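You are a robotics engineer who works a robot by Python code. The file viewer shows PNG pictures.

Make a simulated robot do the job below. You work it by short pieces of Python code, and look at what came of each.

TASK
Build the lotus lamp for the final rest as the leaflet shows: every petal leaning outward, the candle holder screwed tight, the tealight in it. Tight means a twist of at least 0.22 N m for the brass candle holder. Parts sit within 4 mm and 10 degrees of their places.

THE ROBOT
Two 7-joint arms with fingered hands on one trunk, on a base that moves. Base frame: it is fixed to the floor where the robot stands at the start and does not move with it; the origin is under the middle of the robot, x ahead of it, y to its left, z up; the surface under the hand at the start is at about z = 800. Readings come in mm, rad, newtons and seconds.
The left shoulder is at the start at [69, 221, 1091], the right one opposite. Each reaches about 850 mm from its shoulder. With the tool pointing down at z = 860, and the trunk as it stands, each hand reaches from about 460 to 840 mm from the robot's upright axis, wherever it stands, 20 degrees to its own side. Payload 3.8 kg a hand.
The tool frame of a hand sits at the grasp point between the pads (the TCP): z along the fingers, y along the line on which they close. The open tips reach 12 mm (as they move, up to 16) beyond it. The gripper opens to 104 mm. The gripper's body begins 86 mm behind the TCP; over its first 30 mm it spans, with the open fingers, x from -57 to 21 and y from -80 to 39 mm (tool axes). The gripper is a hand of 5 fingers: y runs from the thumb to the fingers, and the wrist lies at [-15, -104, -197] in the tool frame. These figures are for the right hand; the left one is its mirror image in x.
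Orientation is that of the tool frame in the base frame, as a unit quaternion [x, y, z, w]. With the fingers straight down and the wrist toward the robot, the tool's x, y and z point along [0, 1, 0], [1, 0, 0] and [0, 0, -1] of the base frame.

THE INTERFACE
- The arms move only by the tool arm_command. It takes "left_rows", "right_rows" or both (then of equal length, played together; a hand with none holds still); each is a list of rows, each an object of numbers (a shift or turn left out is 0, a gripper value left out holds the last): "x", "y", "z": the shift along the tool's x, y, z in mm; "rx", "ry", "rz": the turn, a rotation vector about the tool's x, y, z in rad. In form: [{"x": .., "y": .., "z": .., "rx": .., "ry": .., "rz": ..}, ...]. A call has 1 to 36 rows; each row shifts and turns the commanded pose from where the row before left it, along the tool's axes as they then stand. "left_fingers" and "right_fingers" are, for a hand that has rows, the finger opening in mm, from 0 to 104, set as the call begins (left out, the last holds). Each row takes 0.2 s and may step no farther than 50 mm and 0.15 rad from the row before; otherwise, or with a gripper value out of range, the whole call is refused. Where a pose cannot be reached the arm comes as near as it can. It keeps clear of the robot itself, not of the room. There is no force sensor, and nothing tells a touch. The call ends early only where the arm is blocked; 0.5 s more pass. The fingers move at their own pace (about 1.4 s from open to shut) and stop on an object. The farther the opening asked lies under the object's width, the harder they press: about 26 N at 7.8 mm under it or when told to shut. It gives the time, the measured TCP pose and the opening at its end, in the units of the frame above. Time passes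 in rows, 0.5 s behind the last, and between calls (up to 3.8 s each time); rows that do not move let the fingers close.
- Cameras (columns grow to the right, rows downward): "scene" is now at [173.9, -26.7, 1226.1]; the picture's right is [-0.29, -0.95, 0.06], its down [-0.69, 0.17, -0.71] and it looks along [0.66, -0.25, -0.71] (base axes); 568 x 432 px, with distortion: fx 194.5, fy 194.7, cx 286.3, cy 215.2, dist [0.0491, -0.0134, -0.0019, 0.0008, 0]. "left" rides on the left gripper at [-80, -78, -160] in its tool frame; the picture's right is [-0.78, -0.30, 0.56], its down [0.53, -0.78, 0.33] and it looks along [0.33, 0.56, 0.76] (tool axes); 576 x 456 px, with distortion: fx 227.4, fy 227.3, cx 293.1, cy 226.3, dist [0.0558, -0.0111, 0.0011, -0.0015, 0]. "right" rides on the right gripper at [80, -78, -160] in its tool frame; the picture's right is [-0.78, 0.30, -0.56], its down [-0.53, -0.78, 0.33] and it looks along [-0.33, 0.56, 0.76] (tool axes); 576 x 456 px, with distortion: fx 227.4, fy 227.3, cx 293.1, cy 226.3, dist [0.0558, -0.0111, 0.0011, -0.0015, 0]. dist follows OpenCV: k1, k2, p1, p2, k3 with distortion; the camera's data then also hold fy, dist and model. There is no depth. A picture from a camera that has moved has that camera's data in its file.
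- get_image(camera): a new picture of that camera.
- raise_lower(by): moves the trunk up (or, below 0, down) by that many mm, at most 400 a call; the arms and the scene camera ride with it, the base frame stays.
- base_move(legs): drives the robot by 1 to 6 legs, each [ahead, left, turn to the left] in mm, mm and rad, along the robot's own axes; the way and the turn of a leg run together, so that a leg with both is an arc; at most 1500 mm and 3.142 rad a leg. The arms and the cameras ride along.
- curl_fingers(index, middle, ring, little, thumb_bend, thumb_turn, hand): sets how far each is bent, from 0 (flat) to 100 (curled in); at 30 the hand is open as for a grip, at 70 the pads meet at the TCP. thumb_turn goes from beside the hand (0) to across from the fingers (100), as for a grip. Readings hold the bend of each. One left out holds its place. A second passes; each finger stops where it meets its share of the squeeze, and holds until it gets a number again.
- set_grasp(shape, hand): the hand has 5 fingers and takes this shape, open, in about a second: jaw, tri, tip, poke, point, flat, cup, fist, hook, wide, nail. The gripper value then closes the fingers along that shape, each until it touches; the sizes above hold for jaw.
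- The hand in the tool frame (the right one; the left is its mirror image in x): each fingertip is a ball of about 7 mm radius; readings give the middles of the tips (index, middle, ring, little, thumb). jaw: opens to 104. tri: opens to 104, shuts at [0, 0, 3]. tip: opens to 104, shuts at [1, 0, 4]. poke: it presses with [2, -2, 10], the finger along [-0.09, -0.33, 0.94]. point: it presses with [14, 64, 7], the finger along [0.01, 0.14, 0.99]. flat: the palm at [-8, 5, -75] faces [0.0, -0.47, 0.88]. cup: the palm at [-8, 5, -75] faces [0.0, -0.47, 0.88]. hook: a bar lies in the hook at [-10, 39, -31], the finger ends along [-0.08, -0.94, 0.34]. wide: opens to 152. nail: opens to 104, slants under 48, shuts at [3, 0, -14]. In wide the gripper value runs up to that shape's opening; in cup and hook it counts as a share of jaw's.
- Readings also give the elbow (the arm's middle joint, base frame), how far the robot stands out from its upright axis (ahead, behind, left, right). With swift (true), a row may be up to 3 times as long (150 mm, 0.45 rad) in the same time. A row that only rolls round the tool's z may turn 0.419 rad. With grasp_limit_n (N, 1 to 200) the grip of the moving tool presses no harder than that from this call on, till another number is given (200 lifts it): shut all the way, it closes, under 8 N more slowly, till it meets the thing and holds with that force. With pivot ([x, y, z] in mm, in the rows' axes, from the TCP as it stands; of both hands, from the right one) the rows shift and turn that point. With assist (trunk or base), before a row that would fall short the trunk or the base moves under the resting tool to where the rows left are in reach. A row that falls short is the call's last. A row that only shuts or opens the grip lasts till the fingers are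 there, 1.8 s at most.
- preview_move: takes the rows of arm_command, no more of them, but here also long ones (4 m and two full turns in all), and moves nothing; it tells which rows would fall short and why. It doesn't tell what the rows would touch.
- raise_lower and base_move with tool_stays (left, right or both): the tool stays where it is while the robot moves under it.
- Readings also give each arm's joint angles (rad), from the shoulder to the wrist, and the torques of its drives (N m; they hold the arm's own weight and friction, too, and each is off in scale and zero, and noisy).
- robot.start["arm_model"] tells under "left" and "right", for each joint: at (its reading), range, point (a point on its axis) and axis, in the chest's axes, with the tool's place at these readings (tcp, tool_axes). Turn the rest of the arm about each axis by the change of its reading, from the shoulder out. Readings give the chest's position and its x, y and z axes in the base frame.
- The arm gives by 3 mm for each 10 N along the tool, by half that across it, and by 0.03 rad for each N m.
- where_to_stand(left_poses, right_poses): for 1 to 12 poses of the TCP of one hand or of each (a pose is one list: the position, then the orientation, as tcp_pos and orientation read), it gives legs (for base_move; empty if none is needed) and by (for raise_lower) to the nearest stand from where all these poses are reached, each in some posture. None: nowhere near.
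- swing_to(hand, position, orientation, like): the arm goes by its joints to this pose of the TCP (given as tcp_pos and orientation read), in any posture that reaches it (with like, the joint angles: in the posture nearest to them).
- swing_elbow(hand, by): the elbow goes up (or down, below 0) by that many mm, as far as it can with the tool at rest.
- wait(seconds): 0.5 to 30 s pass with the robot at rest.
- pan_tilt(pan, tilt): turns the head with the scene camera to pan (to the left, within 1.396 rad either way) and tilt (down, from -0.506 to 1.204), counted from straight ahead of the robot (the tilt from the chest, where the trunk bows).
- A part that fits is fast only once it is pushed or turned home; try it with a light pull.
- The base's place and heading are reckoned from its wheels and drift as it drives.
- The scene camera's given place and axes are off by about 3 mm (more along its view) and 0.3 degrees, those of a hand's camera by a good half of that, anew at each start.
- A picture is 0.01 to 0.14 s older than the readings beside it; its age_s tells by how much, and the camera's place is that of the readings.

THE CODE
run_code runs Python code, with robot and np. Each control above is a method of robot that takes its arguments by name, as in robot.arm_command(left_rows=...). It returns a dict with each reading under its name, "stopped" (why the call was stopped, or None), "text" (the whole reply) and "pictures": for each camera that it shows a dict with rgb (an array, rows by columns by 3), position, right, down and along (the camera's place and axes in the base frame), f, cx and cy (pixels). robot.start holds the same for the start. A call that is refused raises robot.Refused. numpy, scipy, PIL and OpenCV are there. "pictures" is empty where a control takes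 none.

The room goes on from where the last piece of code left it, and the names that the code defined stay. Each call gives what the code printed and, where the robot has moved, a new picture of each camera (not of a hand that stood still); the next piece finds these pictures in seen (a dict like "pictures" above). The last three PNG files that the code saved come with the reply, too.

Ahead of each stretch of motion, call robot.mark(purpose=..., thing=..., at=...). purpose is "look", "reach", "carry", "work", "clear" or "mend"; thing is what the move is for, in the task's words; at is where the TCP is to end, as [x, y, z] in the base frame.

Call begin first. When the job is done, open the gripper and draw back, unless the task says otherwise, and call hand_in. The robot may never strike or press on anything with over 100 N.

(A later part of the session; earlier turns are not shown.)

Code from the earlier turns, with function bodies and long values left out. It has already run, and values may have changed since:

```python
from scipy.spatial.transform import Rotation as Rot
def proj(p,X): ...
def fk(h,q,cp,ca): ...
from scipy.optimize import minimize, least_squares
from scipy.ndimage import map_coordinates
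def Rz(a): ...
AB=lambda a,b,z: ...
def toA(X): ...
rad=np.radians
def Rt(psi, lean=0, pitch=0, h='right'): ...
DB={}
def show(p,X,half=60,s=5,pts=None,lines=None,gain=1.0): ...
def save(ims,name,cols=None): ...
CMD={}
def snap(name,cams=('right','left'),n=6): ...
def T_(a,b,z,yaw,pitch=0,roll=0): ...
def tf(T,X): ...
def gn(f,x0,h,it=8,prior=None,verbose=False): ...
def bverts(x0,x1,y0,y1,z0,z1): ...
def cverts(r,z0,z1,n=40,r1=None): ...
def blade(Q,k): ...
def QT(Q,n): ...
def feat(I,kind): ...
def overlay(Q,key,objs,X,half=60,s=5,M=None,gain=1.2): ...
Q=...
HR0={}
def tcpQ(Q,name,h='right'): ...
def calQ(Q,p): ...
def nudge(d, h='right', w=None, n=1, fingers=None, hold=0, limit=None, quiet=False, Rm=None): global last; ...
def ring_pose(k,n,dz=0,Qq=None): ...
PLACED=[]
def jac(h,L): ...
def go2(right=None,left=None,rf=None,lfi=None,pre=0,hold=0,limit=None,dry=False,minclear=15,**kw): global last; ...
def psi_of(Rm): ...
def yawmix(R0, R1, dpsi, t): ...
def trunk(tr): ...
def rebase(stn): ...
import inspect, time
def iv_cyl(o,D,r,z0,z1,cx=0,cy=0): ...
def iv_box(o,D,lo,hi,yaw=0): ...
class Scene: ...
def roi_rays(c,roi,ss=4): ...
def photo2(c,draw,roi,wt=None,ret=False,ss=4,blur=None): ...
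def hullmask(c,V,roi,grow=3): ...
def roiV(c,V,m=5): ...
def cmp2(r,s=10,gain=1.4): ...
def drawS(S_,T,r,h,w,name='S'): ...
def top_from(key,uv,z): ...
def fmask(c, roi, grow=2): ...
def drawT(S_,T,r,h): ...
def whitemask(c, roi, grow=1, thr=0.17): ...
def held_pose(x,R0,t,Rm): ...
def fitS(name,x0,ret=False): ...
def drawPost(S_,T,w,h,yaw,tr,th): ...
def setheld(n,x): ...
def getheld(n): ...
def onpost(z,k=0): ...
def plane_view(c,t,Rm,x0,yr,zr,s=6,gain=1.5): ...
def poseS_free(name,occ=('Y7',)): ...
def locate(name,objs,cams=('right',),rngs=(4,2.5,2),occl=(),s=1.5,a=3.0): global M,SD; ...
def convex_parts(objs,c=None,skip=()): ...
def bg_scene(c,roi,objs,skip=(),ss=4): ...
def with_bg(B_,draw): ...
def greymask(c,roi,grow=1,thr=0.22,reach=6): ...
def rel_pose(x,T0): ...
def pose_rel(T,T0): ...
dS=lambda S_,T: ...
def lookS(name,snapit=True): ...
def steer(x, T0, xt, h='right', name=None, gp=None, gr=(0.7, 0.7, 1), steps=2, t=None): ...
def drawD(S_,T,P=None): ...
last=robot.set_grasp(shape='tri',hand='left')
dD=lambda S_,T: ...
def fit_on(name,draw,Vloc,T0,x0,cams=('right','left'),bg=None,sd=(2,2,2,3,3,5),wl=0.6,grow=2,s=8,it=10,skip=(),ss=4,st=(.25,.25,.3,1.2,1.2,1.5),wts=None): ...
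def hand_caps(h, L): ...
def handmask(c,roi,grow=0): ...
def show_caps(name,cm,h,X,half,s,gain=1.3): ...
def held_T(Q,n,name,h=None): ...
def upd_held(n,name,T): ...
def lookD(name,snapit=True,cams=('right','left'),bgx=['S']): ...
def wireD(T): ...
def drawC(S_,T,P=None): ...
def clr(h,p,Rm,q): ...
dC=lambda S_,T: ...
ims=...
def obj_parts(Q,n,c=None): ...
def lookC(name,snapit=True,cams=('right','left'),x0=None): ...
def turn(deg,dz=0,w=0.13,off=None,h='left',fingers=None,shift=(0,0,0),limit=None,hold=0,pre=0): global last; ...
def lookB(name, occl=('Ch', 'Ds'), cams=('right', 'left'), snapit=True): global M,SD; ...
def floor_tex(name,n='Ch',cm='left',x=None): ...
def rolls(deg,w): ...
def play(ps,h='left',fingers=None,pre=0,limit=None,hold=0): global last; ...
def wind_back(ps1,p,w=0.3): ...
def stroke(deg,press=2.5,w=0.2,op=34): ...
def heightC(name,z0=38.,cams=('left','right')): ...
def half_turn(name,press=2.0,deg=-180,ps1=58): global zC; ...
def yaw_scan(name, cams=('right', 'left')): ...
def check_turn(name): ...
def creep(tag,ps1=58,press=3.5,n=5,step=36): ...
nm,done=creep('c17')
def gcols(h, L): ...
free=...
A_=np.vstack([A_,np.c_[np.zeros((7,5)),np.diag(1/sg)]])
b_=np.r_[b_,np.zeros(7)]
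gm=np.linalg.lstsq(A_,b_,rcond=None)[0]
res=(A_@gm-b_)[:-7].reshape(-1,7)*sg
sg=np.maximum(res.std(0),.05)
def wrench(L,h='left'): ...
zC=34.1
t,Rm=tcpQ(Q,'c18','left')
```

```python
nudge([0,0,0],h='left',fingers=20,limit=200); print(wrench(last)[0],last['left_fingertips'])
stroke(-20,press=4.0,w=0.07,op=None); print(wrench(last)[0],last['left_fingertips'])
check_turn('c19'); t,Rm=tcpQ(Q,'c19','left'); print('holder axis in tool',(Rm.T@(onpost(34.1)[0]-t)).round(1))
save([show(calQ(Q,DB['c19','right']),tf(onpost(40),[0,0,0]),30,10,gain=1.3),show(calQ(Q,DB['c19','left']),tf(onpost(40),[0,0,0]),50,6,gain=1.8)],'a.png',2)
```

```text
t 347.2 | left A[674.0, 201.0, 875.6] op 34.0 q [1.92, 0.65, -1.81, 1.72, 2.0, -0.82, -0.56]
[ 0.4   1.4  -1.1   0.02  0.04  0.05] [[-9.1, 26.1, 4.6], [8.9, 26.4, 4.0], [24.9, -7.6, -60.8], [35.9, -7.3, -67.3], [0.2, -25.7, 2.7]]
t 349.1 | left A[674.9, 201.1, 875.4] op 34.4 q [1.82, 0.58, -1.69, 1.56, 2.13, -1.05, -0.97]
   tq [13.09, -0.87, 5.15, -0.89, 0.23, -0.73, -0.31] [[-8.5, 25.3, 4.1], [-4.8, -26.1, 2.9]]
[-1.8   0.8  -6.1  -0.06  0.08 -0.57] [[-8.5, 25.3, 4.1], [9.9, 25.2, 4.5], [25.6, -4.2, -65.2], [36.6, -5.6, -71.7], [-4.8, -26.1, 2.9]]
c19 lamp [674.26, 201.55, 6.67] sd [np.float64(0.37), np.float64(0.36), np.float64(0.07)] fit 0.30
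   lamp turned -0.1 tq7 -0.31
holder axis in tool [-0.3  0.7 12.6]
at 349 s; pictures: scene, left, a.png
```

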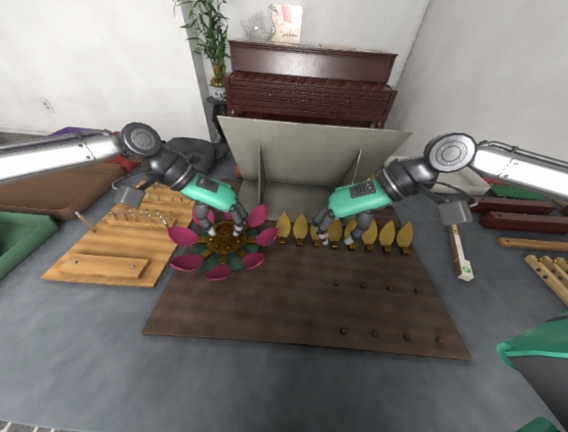

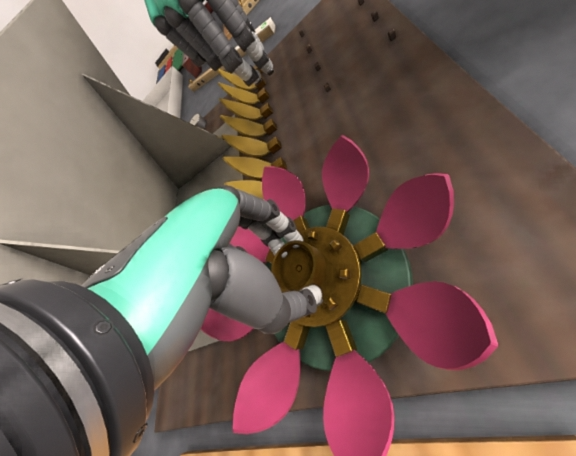

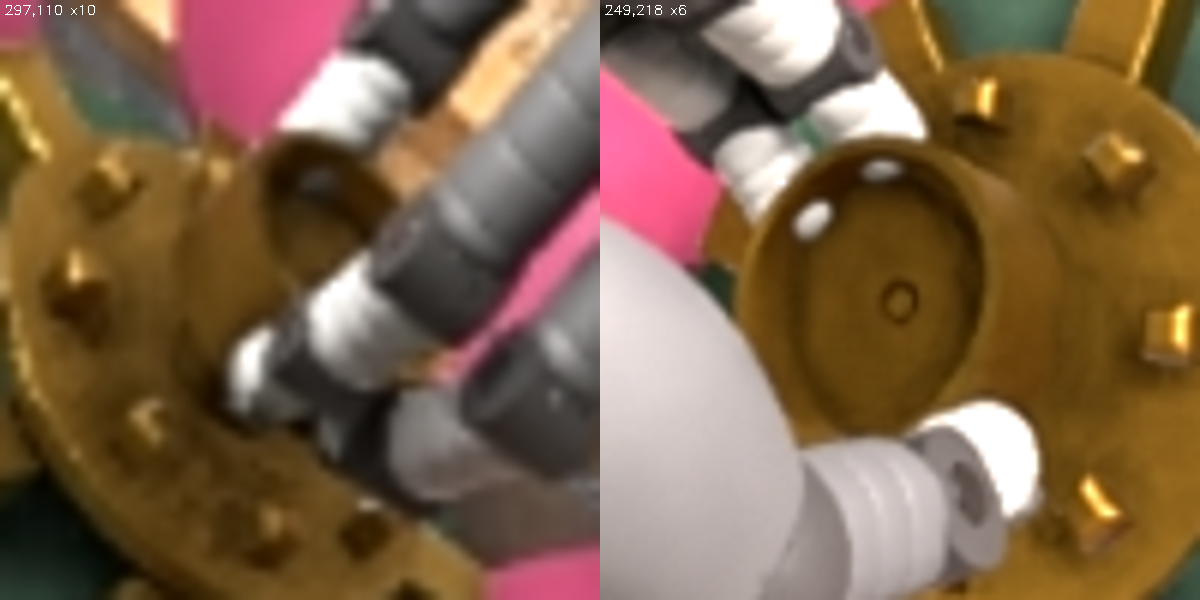

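```python
pL_,RL_=DB['sq8','left']['tcp']; pL_=pL_+[0,0,15]
robot.mark(purpose="clear",thing="brass candle holder",at=pL_.tolist())
nudge([0,0,2.5],h='left',fingers=58,hold=1); print(wrench(last)[0],last['left_fingertips'])
p0,R0=CMD['left']; dp=psi_of(RL_)-psi_of(R0)
go2(left=[(p0+[0,0,45],R0),(AB(640,290,935),yawmix(R0,RL_,dp,.45)),(AB(595,390,925),yawmix(R0,RL_,dp,.85)),(pL_,RL_)])
for k in('hx','hy','hz','rx','ry','rz'): Q.pop('Dh.'+k,None); Q.pop('Ch.'+k,None)
Q.update({'C.a':Q['B.a'],'C.b':Q['B.b'],'C.z':Q['zb']+Q['B.h']+34.1,'Ds.z':15.5,'S.a':Q['B.a'],'S.b':Q['B.b']})
lookB('c20',occl=('C','Ds')); snap('c20',('scene',)); print(heightC('c20',34))
save([overlay(Q,('c20','right'),['C','Ds'],tf(onpost(30),[0,0,0]),40,10,gain=1.3),overlay(Q,('c20','left'),['C','Ds'],tf(onpost(30),[0,0,0]),50,8,gain=1.8)],'a.png',2)
```

```text
t 350.1 | left A[673.0, 202.3, 873.7] op 56.1 q [1.81, 0.57, -1.68, 1.55, 2.13, -1.07, -0.99]
[-0.1   0.4  -0.3  -0.06  0.07 -0.07] [[-9.1, 35.8, 4.3], [9.1, 37.1, 4.8], [25.8, -5.2, -62.6], [36.8, -6.2, -68.6], [-3.0, -36.7, 2.9]]
rows 12 clear leaflet/other hand (102, 152) 
t 353.0 | left A[582.5, 419.9, 894.0] op 58.1 q [1.79, 1.64, -1.8, 2.21, 1.69, -0.33, -0.28]
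   err left [1.  0.1 0.4]
c20 lamp [673.8, 201.93, 6.76] sd [np.float64(0.37), np.float64(0.34), np.float64(0.09)] fit 0.29
[34.64, 34.72]
at 353 s; pictures: scene, left, a.png
```

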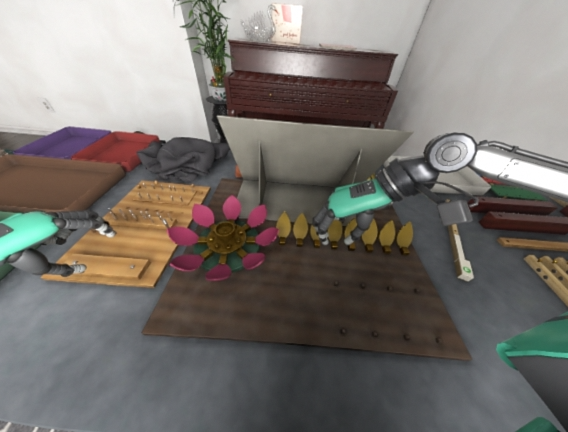

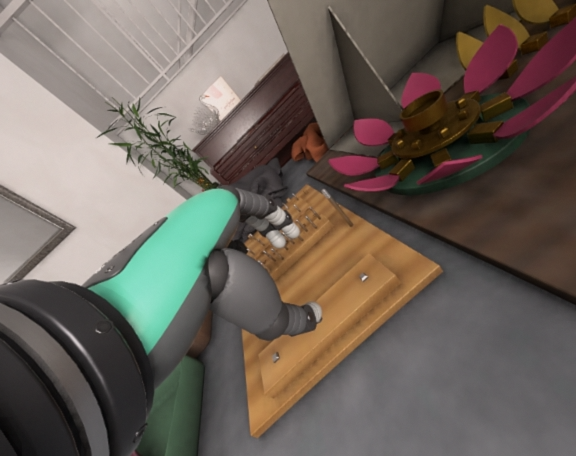

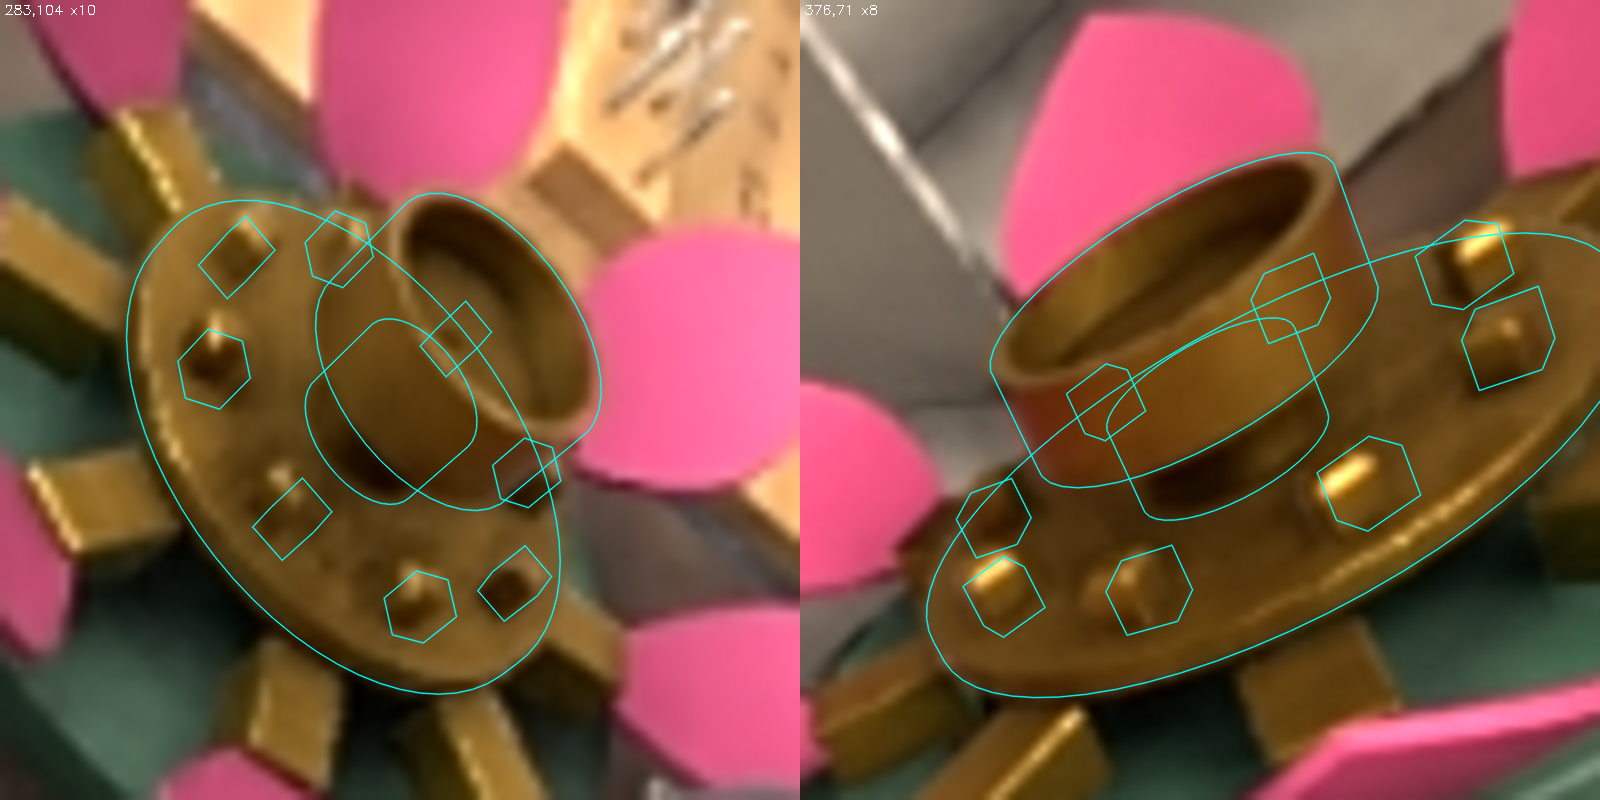

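```python
def put_convex(S_,name,N,d,yaw=0):
    # planes N.x<=d in the current frame turned by yaw
    Z=Rz(rad(yaw)); o=S_.o@Z; nd=(S_.D@Z)@N.T; nd=np.where(np.abs(nd)<1e-9,1e-9,nd); t=(d-N@o)/nd
    ti=np.where(nd<0,t,-1e9); k=ti.argmax(1); t0=ti.max(1); m=t0<np.where(nd>0,t,1e9).min(1)
    for j in np.unique(k[m]): S_.put(m&(k==j),t0,name+'_%d'%j)
def peg_planes(R,w,z0,z1,ch):
    N=np.array([[1,0,0],[-1,0,0],[0,1,0],[0,-1,0],[0,0,1],[0,0,-1],[1,0,1],[-1,0,1],[0,1,1],[0,-1,1]],float)
    return N,np.array([R+w/2,-R+w/2,w/2,w/2,z1,-z0,R+w/2+z1-ch,-R+w/2+z1-ch,w/2+z1-ch,w/2+z1-ch])
def fit_pegs(keys,x0,free=(0,1,2,3,4,5,6),it=8,show_=True,objs=('C',)):
    # x: dx, dy, plate top above base, yaw, R, peg width, peg height
    T0=onpost(0); P=[]
    for key in keys:
        c=calQ(Q,DB[key])
        for k in range(8):
            V=tf(T0,bverts(29,41,-6,6,x0[2],x0[2]+9)@Rz(rad(22.5+45*k+x0[3])).T); roi=roiV(c,V,4)
            if roi[2]-roi[0]<8 or roi[3]-roi[1]<8: continue
            full=hullmask(c,V,roi,1); wt=full*handmask(c,roi,3)*hullmask(c,tf(T0,cverts(44,x0[2],x0[2]+.1)),roi,0)
            for n in objs:
                for pn,(Vv,kd) in obj_parts(Q,n,c).items(): wt=wt*(1-hullmask(c,Vv,roi,2))
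            if wt.sum()>0.8*full.sum(): P.append((c,roi,wt,k))
    def one(x,p,ret=False):
        def d(S_): S_.frame((tf(T0,[x[0],x[1],0]),T0[1])); put_convex(S_,'p',*peg_planes(x[4],x[5],x[2],x[2]+x[6],1.2),22.5+45*p[3]+x[3])
        return photo2(p[0],d,p[1],p[2],ret)
    x0=np.array(x0,float); fr=list(free)
    def full(y): x=x0.copy(); x[fr]=y; return x
    y,e=gn(lambda y:np.concatenate([one(full(y),p) for p in P]),x0[fr],np.array([.2,.2,.3,.4,.2,.2,.3])[fr],it=it); x=full(y)
    if show_: save(sum([cmp2(one(x,p,True),6,1.5) for p in P[:24]],[]),'a.png',8)
    return x,e,len(P)
for n in('c18','c19','c20'): locate(n,['B']+PLACED,('right','left'),occl=['C','Ds'])
x,e,n=fit_pegs([('c19','left'),('c20','left'),('c20','right'),('c19','right')],[0,0,19.7,-3,35,6.9,8]); print(x.round(2),e,n)
```

```text
[-1.700e-01  1.000e-02  2.000e+01 -5.330e+00  3.479e+01  6.400e+00
  8.760e+00] 2.904213030172841 16
at 353 s; pictures: a.png
```

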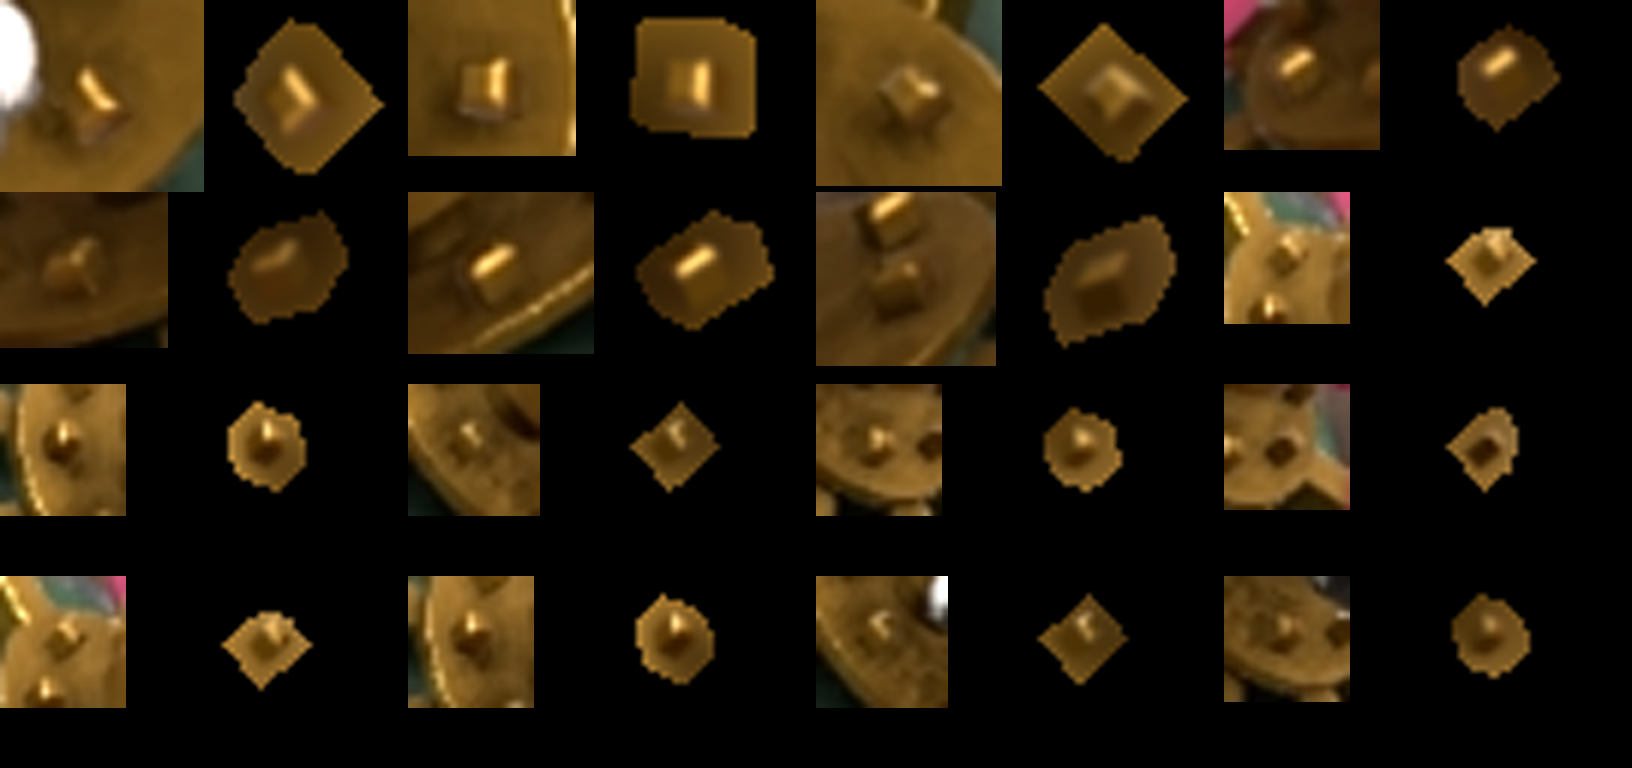

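```python
XP=x.copy(); Bsave={k:Q[k] for k in('B.a','B.b','B.yaw')}
for n,B0 in [('c7',(676.8,202.1,8.55)),('c10',(676.8,201.6,8.45)),('c16',(676.7,202.3,8.43)),('c17_0',(676.7,202.8,8.45)),('c17_1',(677,202.6,8.49)),('c17_2',(677,202.5,8.36)),('c17_3',(674.2,201.8,6.64)),('c18',(674,201.8,6.77)),('c19',(674,201.8,6.7))]:
    Q.update(dict(zip(('B.a','B.b','B.yaw'),B0))); locate(n,['B']+PLACED,('right','left'),occl=['C','Ds'],rngs=(3,2))
    best=None
    for y0 in(0,-4):
        x0=XP.copy(); x0[3]=y0; r=fit_pegs([(n,'left'),(n,'right')],x0,free=(3,),it=5,show_=False)
        if best is None or r[1]<best[1]: best=r
    print(n,round(best[0][3],2),round(best[1],2),best[2])
Q.update(Bsave)
for n in('c18','c19','c20'): locate(n,['B']+PLACED,('right','left'),occl=['C','Ds'])
```

```text
c7 1.84 3.06 8
c10 1.33 3.21 8
c16 0.55 3.14 8
c17_0 -1.89 2.71 9
c17_1 -3.77 3.14 8
c17_2 -4.8 3.41 7
c17_3 -5.12 3.33 7
c18 -4.75 3.69 6
c19 -5.58 3.15 7
at 353 s; pictures: none, as the robot has not moved
```

```python
Q.update({'Ds.z':16.0,'Ds.yaw':-5.4,'Ds.R':34.8,'C.z':Q['zb']+Q['B.h']+34.5})
p0,R0=CMD['right']; R1=Rt(50); dp=50-psi_of(R0); pT=AB(896.1,-261.2,813+12+4)
robot.mark(purpose="reach",thing="tealight",at=pT.tolist())
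W=[(AB(690,-190,925),yawmix(R0,R1,dp,.45)),(AB(790,-288,922),R1),(AB(885,-275,885),R1),(pT+[0,0,30],R1)]
go2(W,rf=54); print(last['right_fingertips'])
snap('t1',('right',))
def fitT_free(name,z=813,h=16.):
    c=calQ(Q,DB[name,'right']); V=tf(T_(Q['T.a'],Q['T.b'],z,0),cverts(20,h-.1,h)); roi=roiV(c,V,7); wt=hullmask(c,V,roi,4)*handmask(c,roi,4)
    def d(S_,x): S_.frame(T_(x[0],x[1],z,0)); S_.cyl('T',x[2],h-.05,h)
    f=lambda x,ret=False:photo2(c,lambda S_:d(S_,x),roi,wt,ret); x,e=gn(f,[Q['T.a'],Q['T.b'],19],[.3,.3,.2],it=10); return x,cmp2(f(x,True),6,1.0)
print(locate('t1',['Y7','Y6','Y5','Y4'],s=1.0,a=2),[round(Q[f'v.t1.right.{i}'],1) for i in range(6)])
x,ims=fitT_free('t1'); t,Rm=tcpQ(Q,'t1'); print(x.round(2),toA(t),(Rm.T@(AB(x[0],x[1],813)-t)).round(2))
save(ims+[overlay(Q,('t1','right'),['T'],pT,60,5)],'a.png')
```

```text
rows 12 clear leaflet/other hand (37, 438) 
t 355.9 | right A[895.1, -261.3, 857.8] op 51.4 q [1.22, 1.42, -1.04, 1.32, 1.93, -1.03, -0.76]
   err right [-1.  -0.1 -1.2]
[[9.7, 33.6, 4.4], [-9.1, 34.2, 3.7], [-25.1, -7.6, -54.2], [-35.7, -8.1, -61.6], [0.2, -33.9, 2.9]]
Traceback (most recent call last):
  File "code163", line 11, in <module>
    print(locate('t1',['Y7','Y6','Y5','Y4'],s=1.0,a=2),[round(Q[f'v.t1.right.{i}'],1) for i in range(6)])
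          ~~~~~~^^^^^^^^^^^^^^^^^^^^^^^^^^^^^^^^^^^^^^
  File "code118", line 11, in locate
    M=sum([measure(Q,(name,c),objs,occl,rng_=rg,step=2.5) for c in cams],[]); e,SD=solve(Q,M,F)
                                                                                   ~~~~~^^^^^^^
  File "code36", line 145, in solve
    w0=np.concatenate([m['w'] for m in M]); off=np.r_[0,np.cumsum([len(m['w']) for m in M])]; J=None
ValueError: need at least one array to concatenate
at 356 s; pictures: scene, right
```

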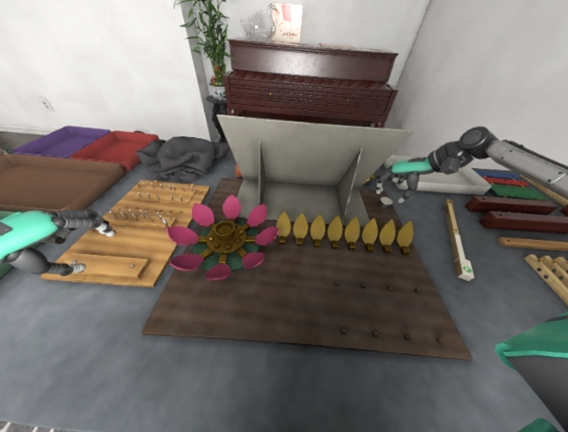

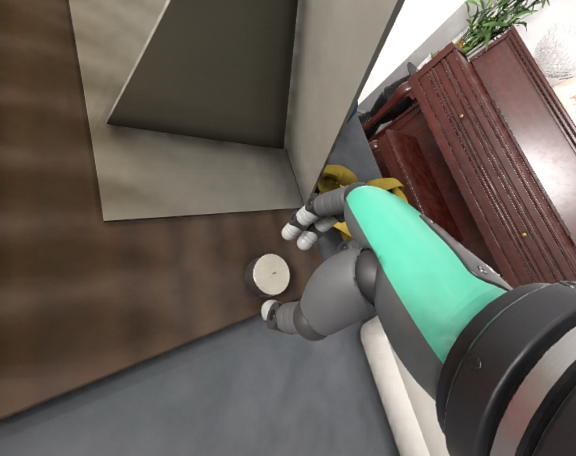

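```python
x,ims=fitT_free('t1'); t,Rm=tcpQ(Q,'t1'); print(x.round(2),toA(t),(Rm.T@(AB(x[0],x[1],813)-t)).round(2))
Q.update({'T.a':x[0],'T.b':x[1],'T.r':x[2]})
save(ims+[overlay(Q,('t1','right'),['T'],AB(x[0],x[1],822),36,10,gain=1.5)],'a.png')
```

```text
[ 896.4  -260.52   19.11] [ 894.05572861 -261.50220023  857.60684292] [-1.21  2.2  44.61]
at 356 s; pictures: none, as the robot has not moved
```

```python
c=calQ(Q,DB['t1','right']); t_=np.linspace(0,2*np.pi,49); ci=lambda r,z:tf(QT(Q,'T'),np.c_[r*np.cos(t_),r*np.sin(t_),np.full(49,z)])
save([show(c,AB(x[0],x[1],822),36,10,gain=2.2),show(c,AB(x[0],x[1],822),36,10,gain=2.2,lines=[ci(19.1,16),ci(19.1,0)])],'b.png'); print('ok')
```

```text
ok
at 356 s; pictures: b.png
```

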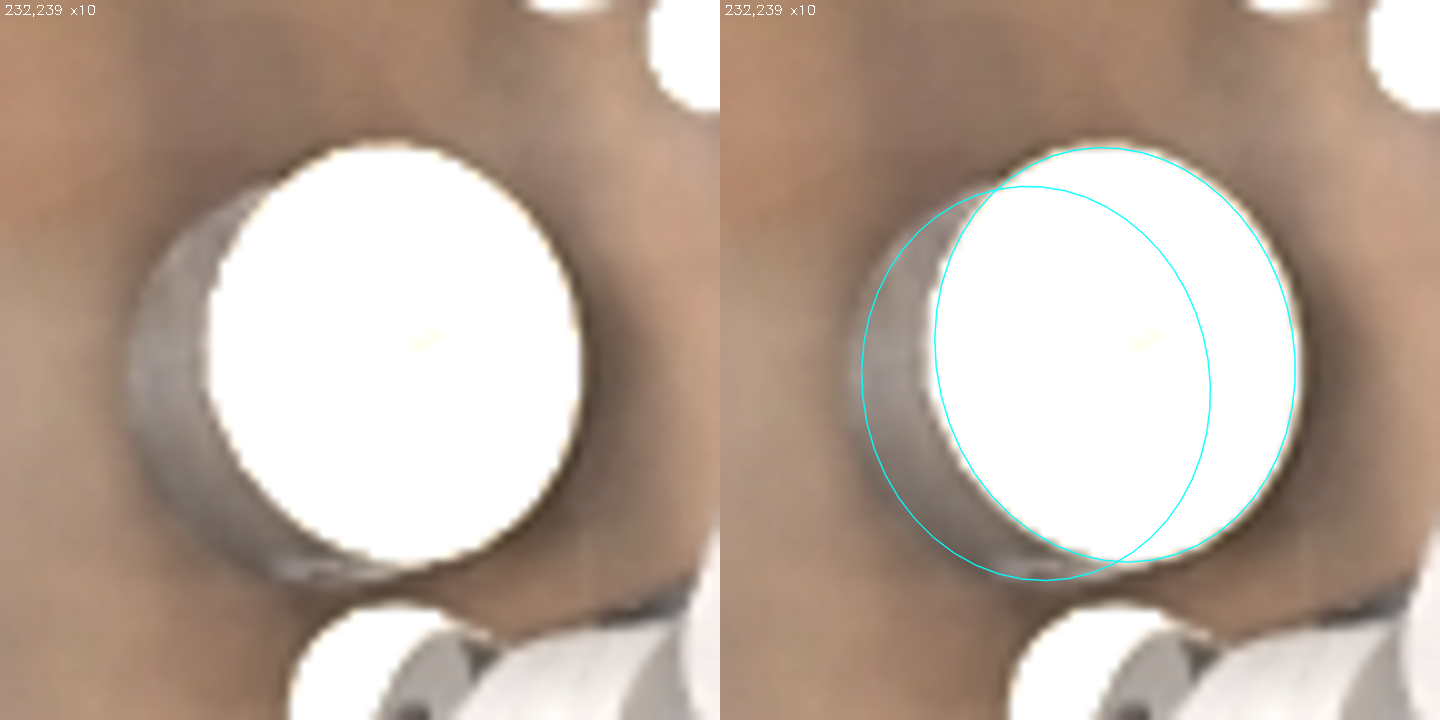

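```python
Q['T.h']=17.2; x,ims=fitT_free('t1',h=17.2); Q.update({'T.a':x[0],'T.b':x[1],'T.r':x[2]}); d=Rm.T@(AB(x[0],x[1],813)-t); print(x.round(2),d.round(2))
d=Rm@((d-[0,0.4,15.6])*[.75,.75,1]); p0,R0=CMD['right']
go2([(p0+d*[1,1,.5],R0),(p0+d,R0)],v=14)
snap('t2',('right',)); x,ims=fitT_free('t2',h=17.2); t,Rm=tcpQ(Q,'t2'); print(x.round(2),toA(t),(Rm.T@(AB(x[0],x[1],813)-t)).round(2))
save(ims+[overlay(Q,('t2','right'),['T'],AB(x[0],x[1],822),50,7,gain=1.3)],'c.png')
```

```text
[ 895.75 -260.57   19.  ] [-0.74  1.74 44.61]
rows 4 clear leaflet/other hand (34, 673) 
t 357.0 | right A[896.9, -260.7, 828.5] op 51.4 q [1.17, 1.4, -1.05, 1.29, 1.95, -0.97, -0.8]
   err right [-0.3  0.  -1.5]
[ 897.18 -260.93   18.96] [ 897.91857857 -260.98305677  827.75095324] [ 0.64 -0.45 14.75]
at 357 s; pictures: scene, right
```

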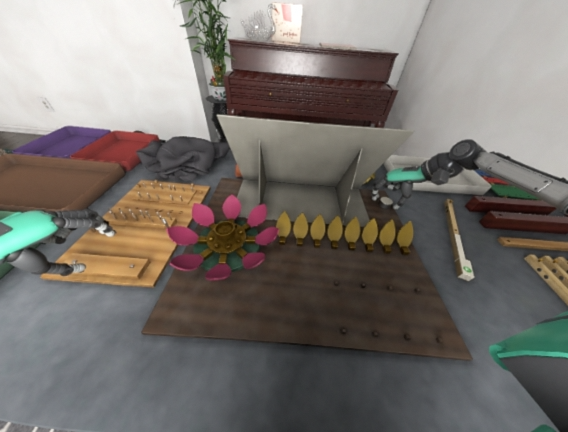

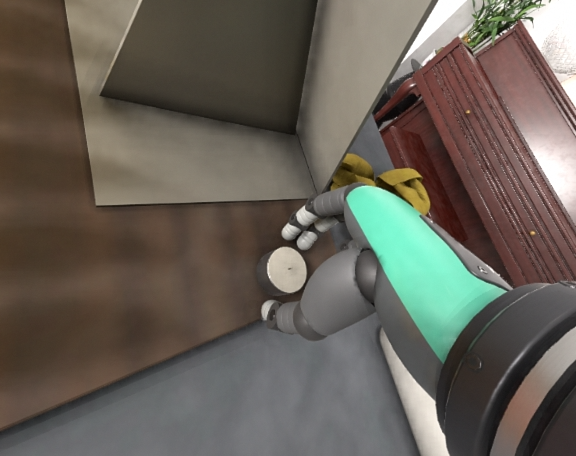

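```python
nudge([0,0,0],fingers=27.5,limit=200); print(last['right_fingertips'])
robot.mark(purpose="carry",thing="tealight",at=AB(674,202,889).tolist())
go2([(CMD['right'][0]+AB(-2,-3,28),CMD['right'][1])],v=14); print(last['right_fingertips'])
snap('t3',('right',)); HR0['Th']=Rm.T@QT(Q,'T')[1]; setheld('Th',[0.3,0,14.8,0,0,0])
c=calQ(Q,DB['t3','right']); T=held_T(Q,'Th','t3'); ci=lambda r,z,T:tf(T,np.c_[r*np.cos(t_),r*np.sin(t_),np.full(49,z)])
save([show(c,T[0],40,9,gain=1.2,lines=[ci(19,17.2,T),ci(19,0,T)])],'a.png'); time.sleep(1)
```

```text
t 358.1 | right A[897.0, -260.6, 828.6] op 30.6 q [1.17, 1.4, -1.05, 1.29, 1.95, -0.97, -0.8]
[[9.1, 23.4, 3.6], [-8.3, 21.9, 2.3], [-25.2, -6.6, -59.7], [-35.9, -6.7, -66.1], [-0.1, -22.1, 3.3]]
rows 4 clear leaflet/other hand (34, 674) 
t 359.4 | right A[894.7, -264.6, 856.5] op 31.9 q [1.2, 1.42, -1.02, 1.31, 1.93, -1.03, -0.77]
   err right [-0.5 -0.9 -1.5]
[[9.1, 23.4, 3.6], [-8.9, 22.8, 2.7], [-25.1, -5.3, -64.2], [-36.7, -5.8, -69.7], [-0.1, -23.2, 2.6]]
at 359 s; pictures: scene, right, a.png
```

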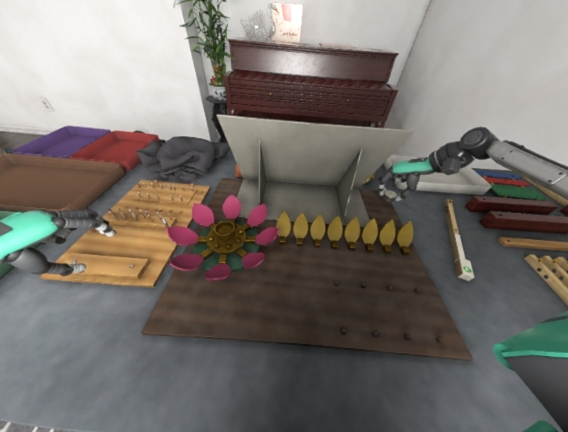

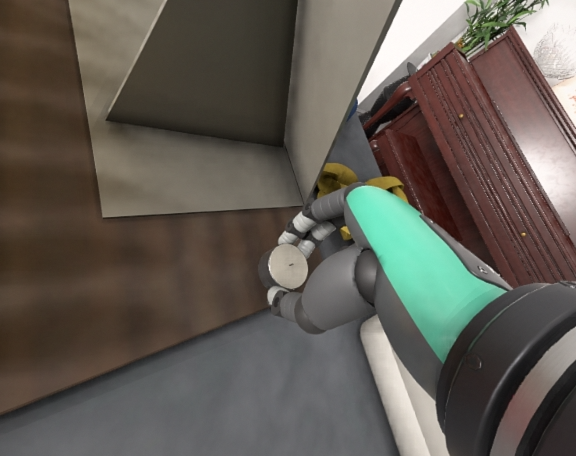

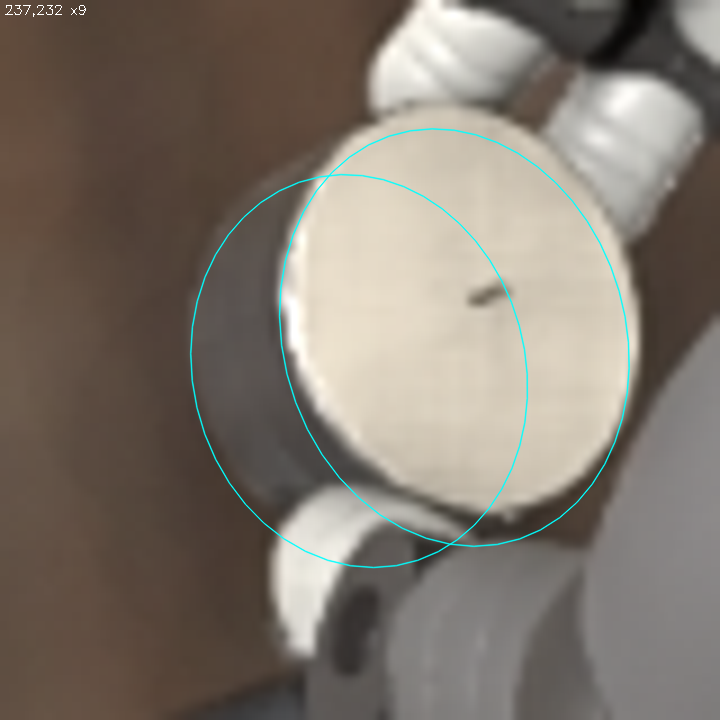

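```python
def drawT(S_,T,r=19.1,h=17.2): S_.frame(T); S_.cyl('T',r,0,h)
VT=cverts(19.5,0,17.5); GT=-1
x,e,ims=fit_on('t3',drawT,VT,(T[0],onpost(0)[1]),[0]*6,cams=('right',),bg=[],sd=(3,3,1,3,3,.02),st=(.3,.3,.4,1,1,.02),grow=3); GT=.22
Tn=rel_pose(x,(T[0],onpost(0)[1])); upd_held('Th','t3',(Tn[0],Tn[1]@onpost(0)[1].T@T[1])); print(x.round(2),getheld('Th').round(2))
p0,R0=CMD['right']; R1=Rt(52); p1=onpost(34.5+17.7+5)[0]-R1@getheld('Th')[:3]; print(toA(p1))
W=[(AB(870,-275,900),R0),(AB(780,-275,914),R0),(AB(685,-190,914),R1),(AB(655,40,914),R1),(p1+[0,0,14],R1),(p1,R1)]
go2(W,v=26,w=0.08); print(last['right_opening'],last['right_fingertips'])
def lookT(name,snapit=True):
    global GT
    if snapit: snap(name)
    e0=locate(name,['B']+PLACED,('right','left'),occl=['Th','C','Ds']); T0=onpost(0); T=held_T(Q,'Th',name)
    tilt=Rot.align_vectors([T[1][:,2]],[T0[1][:,2]])[0].as_matrix(); spin=(tilt@T0[1]).T@T[1]; x0=pose_rel((T[0],tilt@T0[1]),T0); GT=-1
    x,e,ims=fit_on(name,drawT,VT,T0,x0,bg=['B']+PLACED+['Ds','C'],sd=(2,2,2,3,3,.02),wl=.8,st=(.25,.25,.3,1,1,.02),it=8); GT=.22; T=rel_pose(x,T0); upd_held('Th',name,(T[0],T[1]@spin))
    print(name,'landmarks %.2f'%e0,'tealight on post frame',x.round(2)[:5],'fit %.1f'%e,'in hand',getheld('Th').round(2))
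    L=[ci(19.1,17.2,T),ci(19.1,0,T),ci(22.4,17.7,onpost(34.5)),ci(20,17.7,onpost(34.5))]
    save([show(calQ(Q,DB[name,'right']),T[0],44,9,lines=L,gain=1.1),show(calQ(Q,DB[name,'left']),T[0],44,9,lines=L,gain=1.6)],'a.png'); time.sleep(1); return x
x=lookT('t4')
```

```text
[ 6.04  1.04 -4.38 -4.08 -3.99  0.01] [-3.1   5.08 19.21 -0.08 -5.71 -0.02]
[668.21723002 199.83305811 905.06310032]
rows 28 clear leaflet/other hand (41, 172) 
t 365.5 | right A[668.0, 198.6, 905.5] op 30.7 q [1.33, 0.58, -1.09, 2.05, 0.88, -1.45, 0.73]
   err right [-0.3 -1.3  0.4]
30.7 [[9.1, 23.4, 3.6], [-9.5, 22.2, 3.0], [-25.1, -5.3, -64.2], [-36.7, -5.8, -69.7], [-0.1, -23.2, 2.6]]
t4 landmarks 0.26 tealight on post frame [-5.13  1.13 62.02  0.63 -1.19] fit 10.4 in hand [ 7.000e-01  2.920e+00  1.436e+01 -1.120e+00 -5.300e-01 -1.000e-02]
at 365 s; pictures: scene, right, a.png
```

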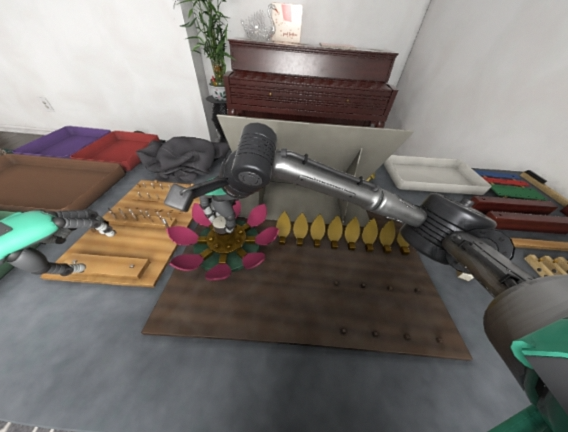

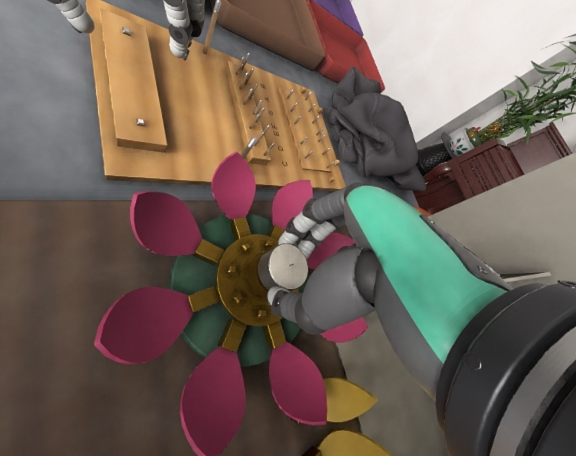

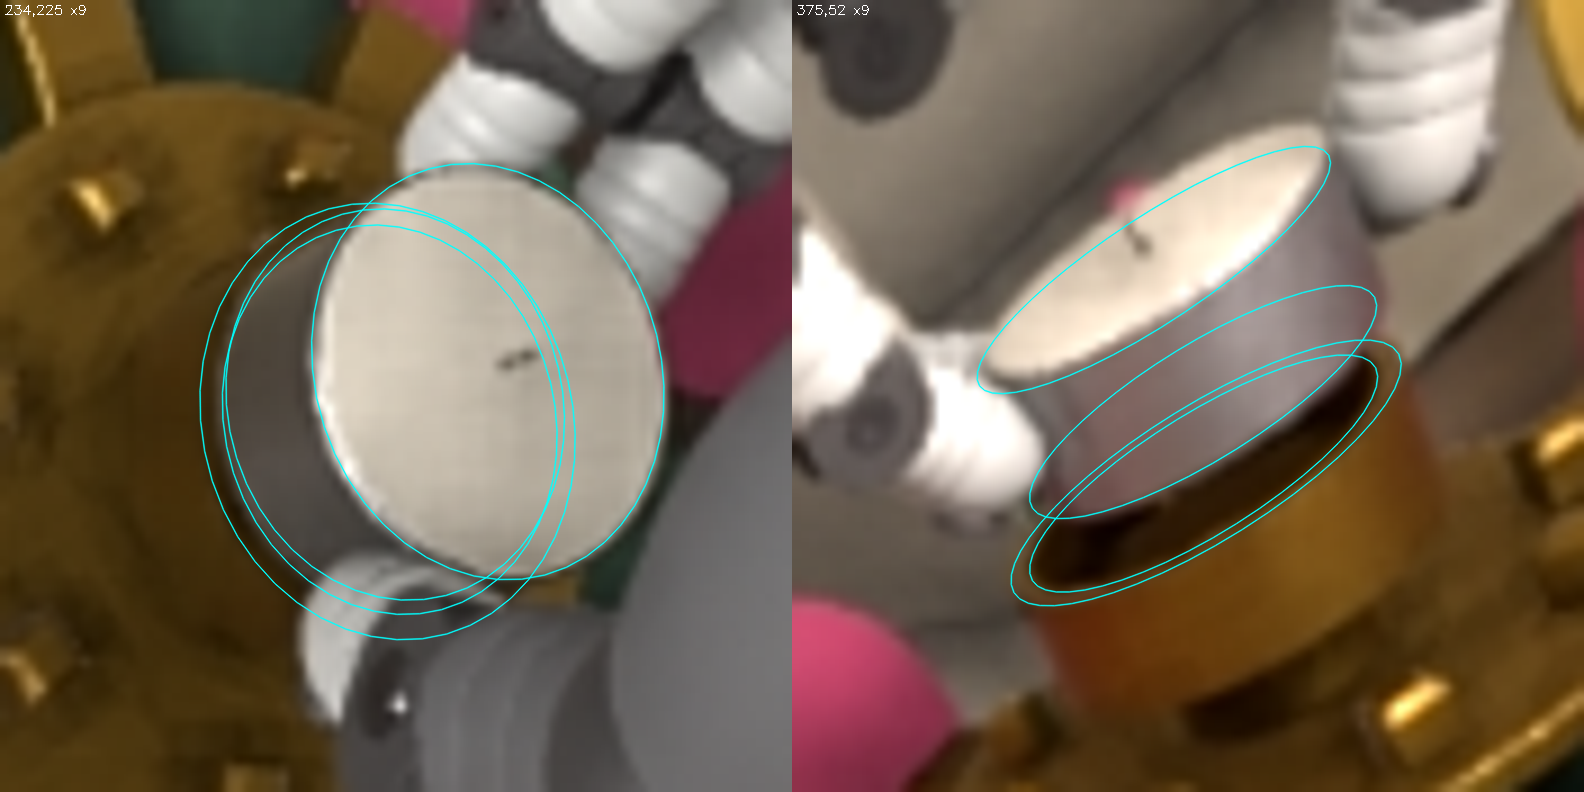

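```python
def fit_top(name,x0,cams=('right','left'),r=None):
    # the bright wax top alone, as a thin disc; x: centre of the top in the post frame, two tilts, radius
    P=[]
    for cm in cams:
        c=calQ(Q,DB[name,cm]); V=tf(rel_pose(np.r_[x0[:5],0],onpost(0)),cverts(19,0,.1)); roi=roiV(c,V,8); I=c['avg']; P.append((c,roi))
    out=[]
    for c,roi in P:
        I=c['avg']; T=rel_pose(np.r_[x0[:5],0],onpost(0)); th=np.linspace(0,2*np.pi,72,endpoint=False); cen=proj(c,T[0]); u=proj(c,tf(T,np.c_[19*np.cos(th),19*np.sin(th),0*th])); tg=np.roll(u,-1,0)-np.roll(u,1,0); nr=np.c_[tg[:,1],-tg[:,0]]; nr/=np.linalg.norm(nr,axis=1)[:,None]; nr*=np.sign(((u-cen)*nr).sum(1))[:,None]
        ts=np.arange(-5,5.01,.2); pts=u[:,None]+ts[None,:,None]*nr[:,None]; G=map_coordinates(I[...,1],[pts[...,1],pts[...,0]],order=1); lev=np.median(map_coordinates(I[...,1],((cen+.6*(u-cen)).T)[::-1],order=1))
        for k in range(72):
            g=np.minimum(G[k],lev*1.05); j=np.argmax(g[:-8]-g[8:])+4
            if j<10 or j>len(ts)-11: continue
            hi,lo=g[j-10:j-6].mean(),g[j+7:j+11].mean()
            if hi<.85*lev or lo>.62*lev: continue
            out.append((c,th[k],nr[k],u[k]+nr[k]*(ts[j-7]-.1+np.clip((g[j-7:j+8]-lo)/(hi-lo),0,1).sum()*.2)))
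    def f(x):
        T=rel_pose(np.r_[x[:5],0],onpost(0)); return np.r_[[(proj(c,tf(T,[x[5]*np.cos(a),x[5]*np.sin(a),0]))-t)@n for c,a,n,t in out],x[3:5]*.1]
    s=least_squares(f,x0,loss='soft_l1',f_scale=.3); return s.x,len(out),np.median(np.abs(s.fun))
T=rel_pose(x,onpost(0)); y=np.r_[pose_rel((tf(T,[0,0,18.5]),T[1]),onpost(0))[:5],19.]
for i in range(3): y,n,e=fit_top('t4',y); print(y.round(2),n,round(e,2))
def showT(name,y,h=17.6):
    T=rel_pose(np.r_[y[:5],0],onpost(0)); L=[ci(y[5],0,T),ci(19.1,-h,T),ci(22.4,17.7,onpost(34.5)),ci(20,17.7,onpost(34.5))]
    save([show(calQ(Q,DB[name,'right']),T[0]-[0,0,12],44,9,lines=L,gain=1.1),show(calQ(Q,DB[name,'left']),T[0]-[0,0,12],44,9,lines=L,gain=1.6)],'a.png'); time.sleep(1)
showT('t4',y)
```

```text
[-6.99  0.57 81.12 -1.52 -2.46 18.48] 94 0.15
[-6.94  0.61 81.07 -1.62 -2.58 18.5 ] 96 0.12
[-6.97  0.6  81.09 -1.61 -2.71 18.47] 100 0.14
at 365 s; pictures: a.png
```

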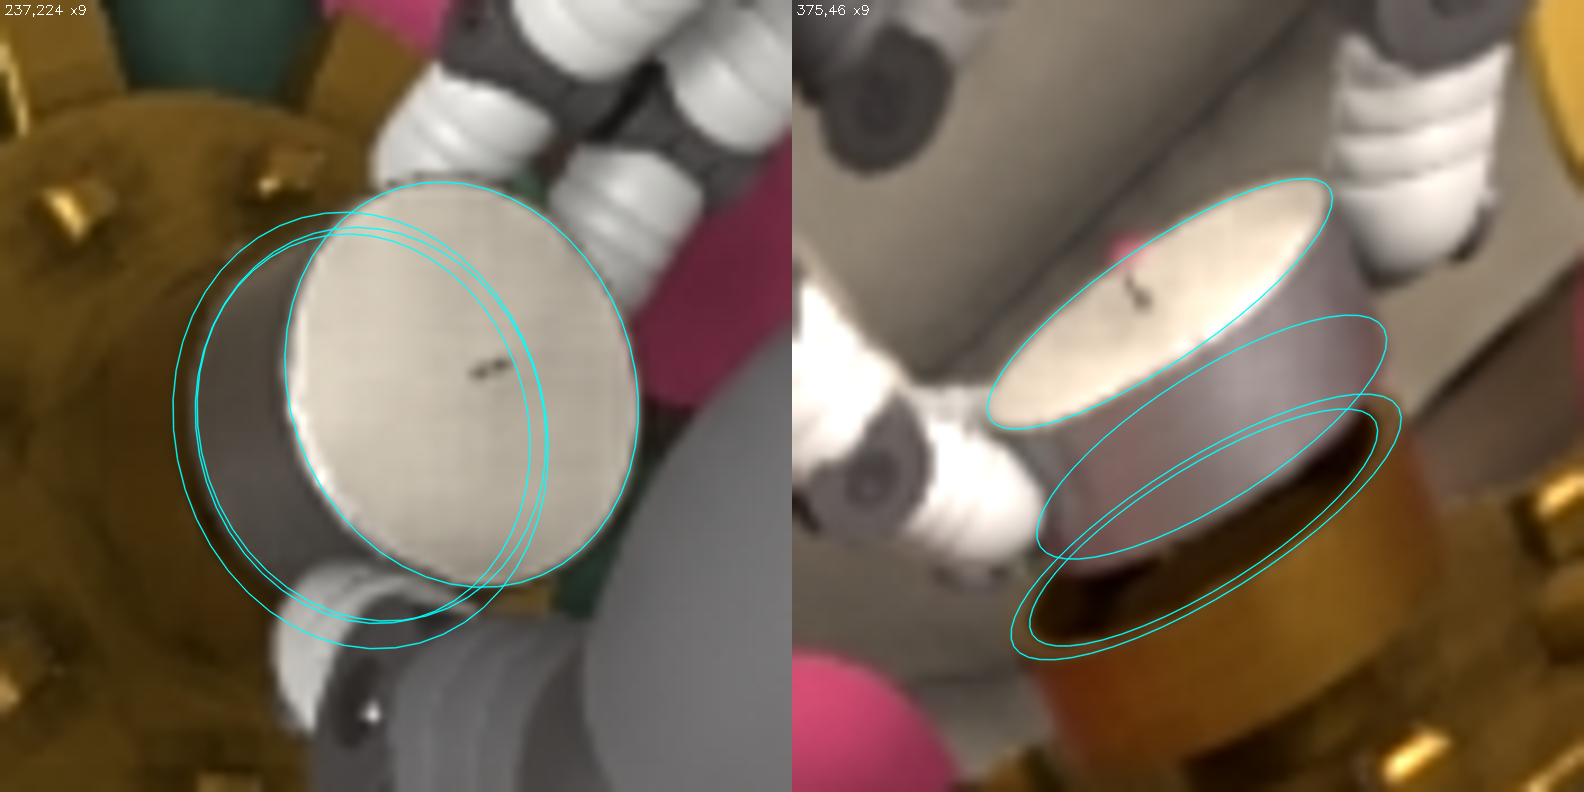

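```python
Q['T.h']=19.5
def bottomT(y): T=rel_pose(np.r_[y[:5],0],onpost(0)); return np.r_[pose_rel((tf(T,[0,0,-19.5]),T[1]),onpost(0))[:5],0]
def lookT(name,xb):
    snap(name); locate(name,['B']+PLACED,('right','left'),occl=['Th','C','Ds']); y=np.r_[xb[0],xb[1],xb[2]+19.5,0,0,18.5]
    for i in range(4): y,n,e=fit_top(name,y)
    x=bottomT(y); print(name,'tealight bottom',x.round(2)[:5],'r %.2f'%y[5],n,round(e,2)); showT(name,y,19.5); return x
x=bottomT(y); setheld('Th',[1.5,2.3,15.2,0,0,0]); steer(x,onpost(0),[0,0,55,0,0,0],name='t4',steps=3,gr=(.7,.7,0))
x=lookT('t5',[0,0,55])
```

```text
t5 tealight bottom [-1.8   1.9  54.41 -0.62 -0.97] r 18.42 109 0.15
at 367 s; pictures: scene, right, a.png
```

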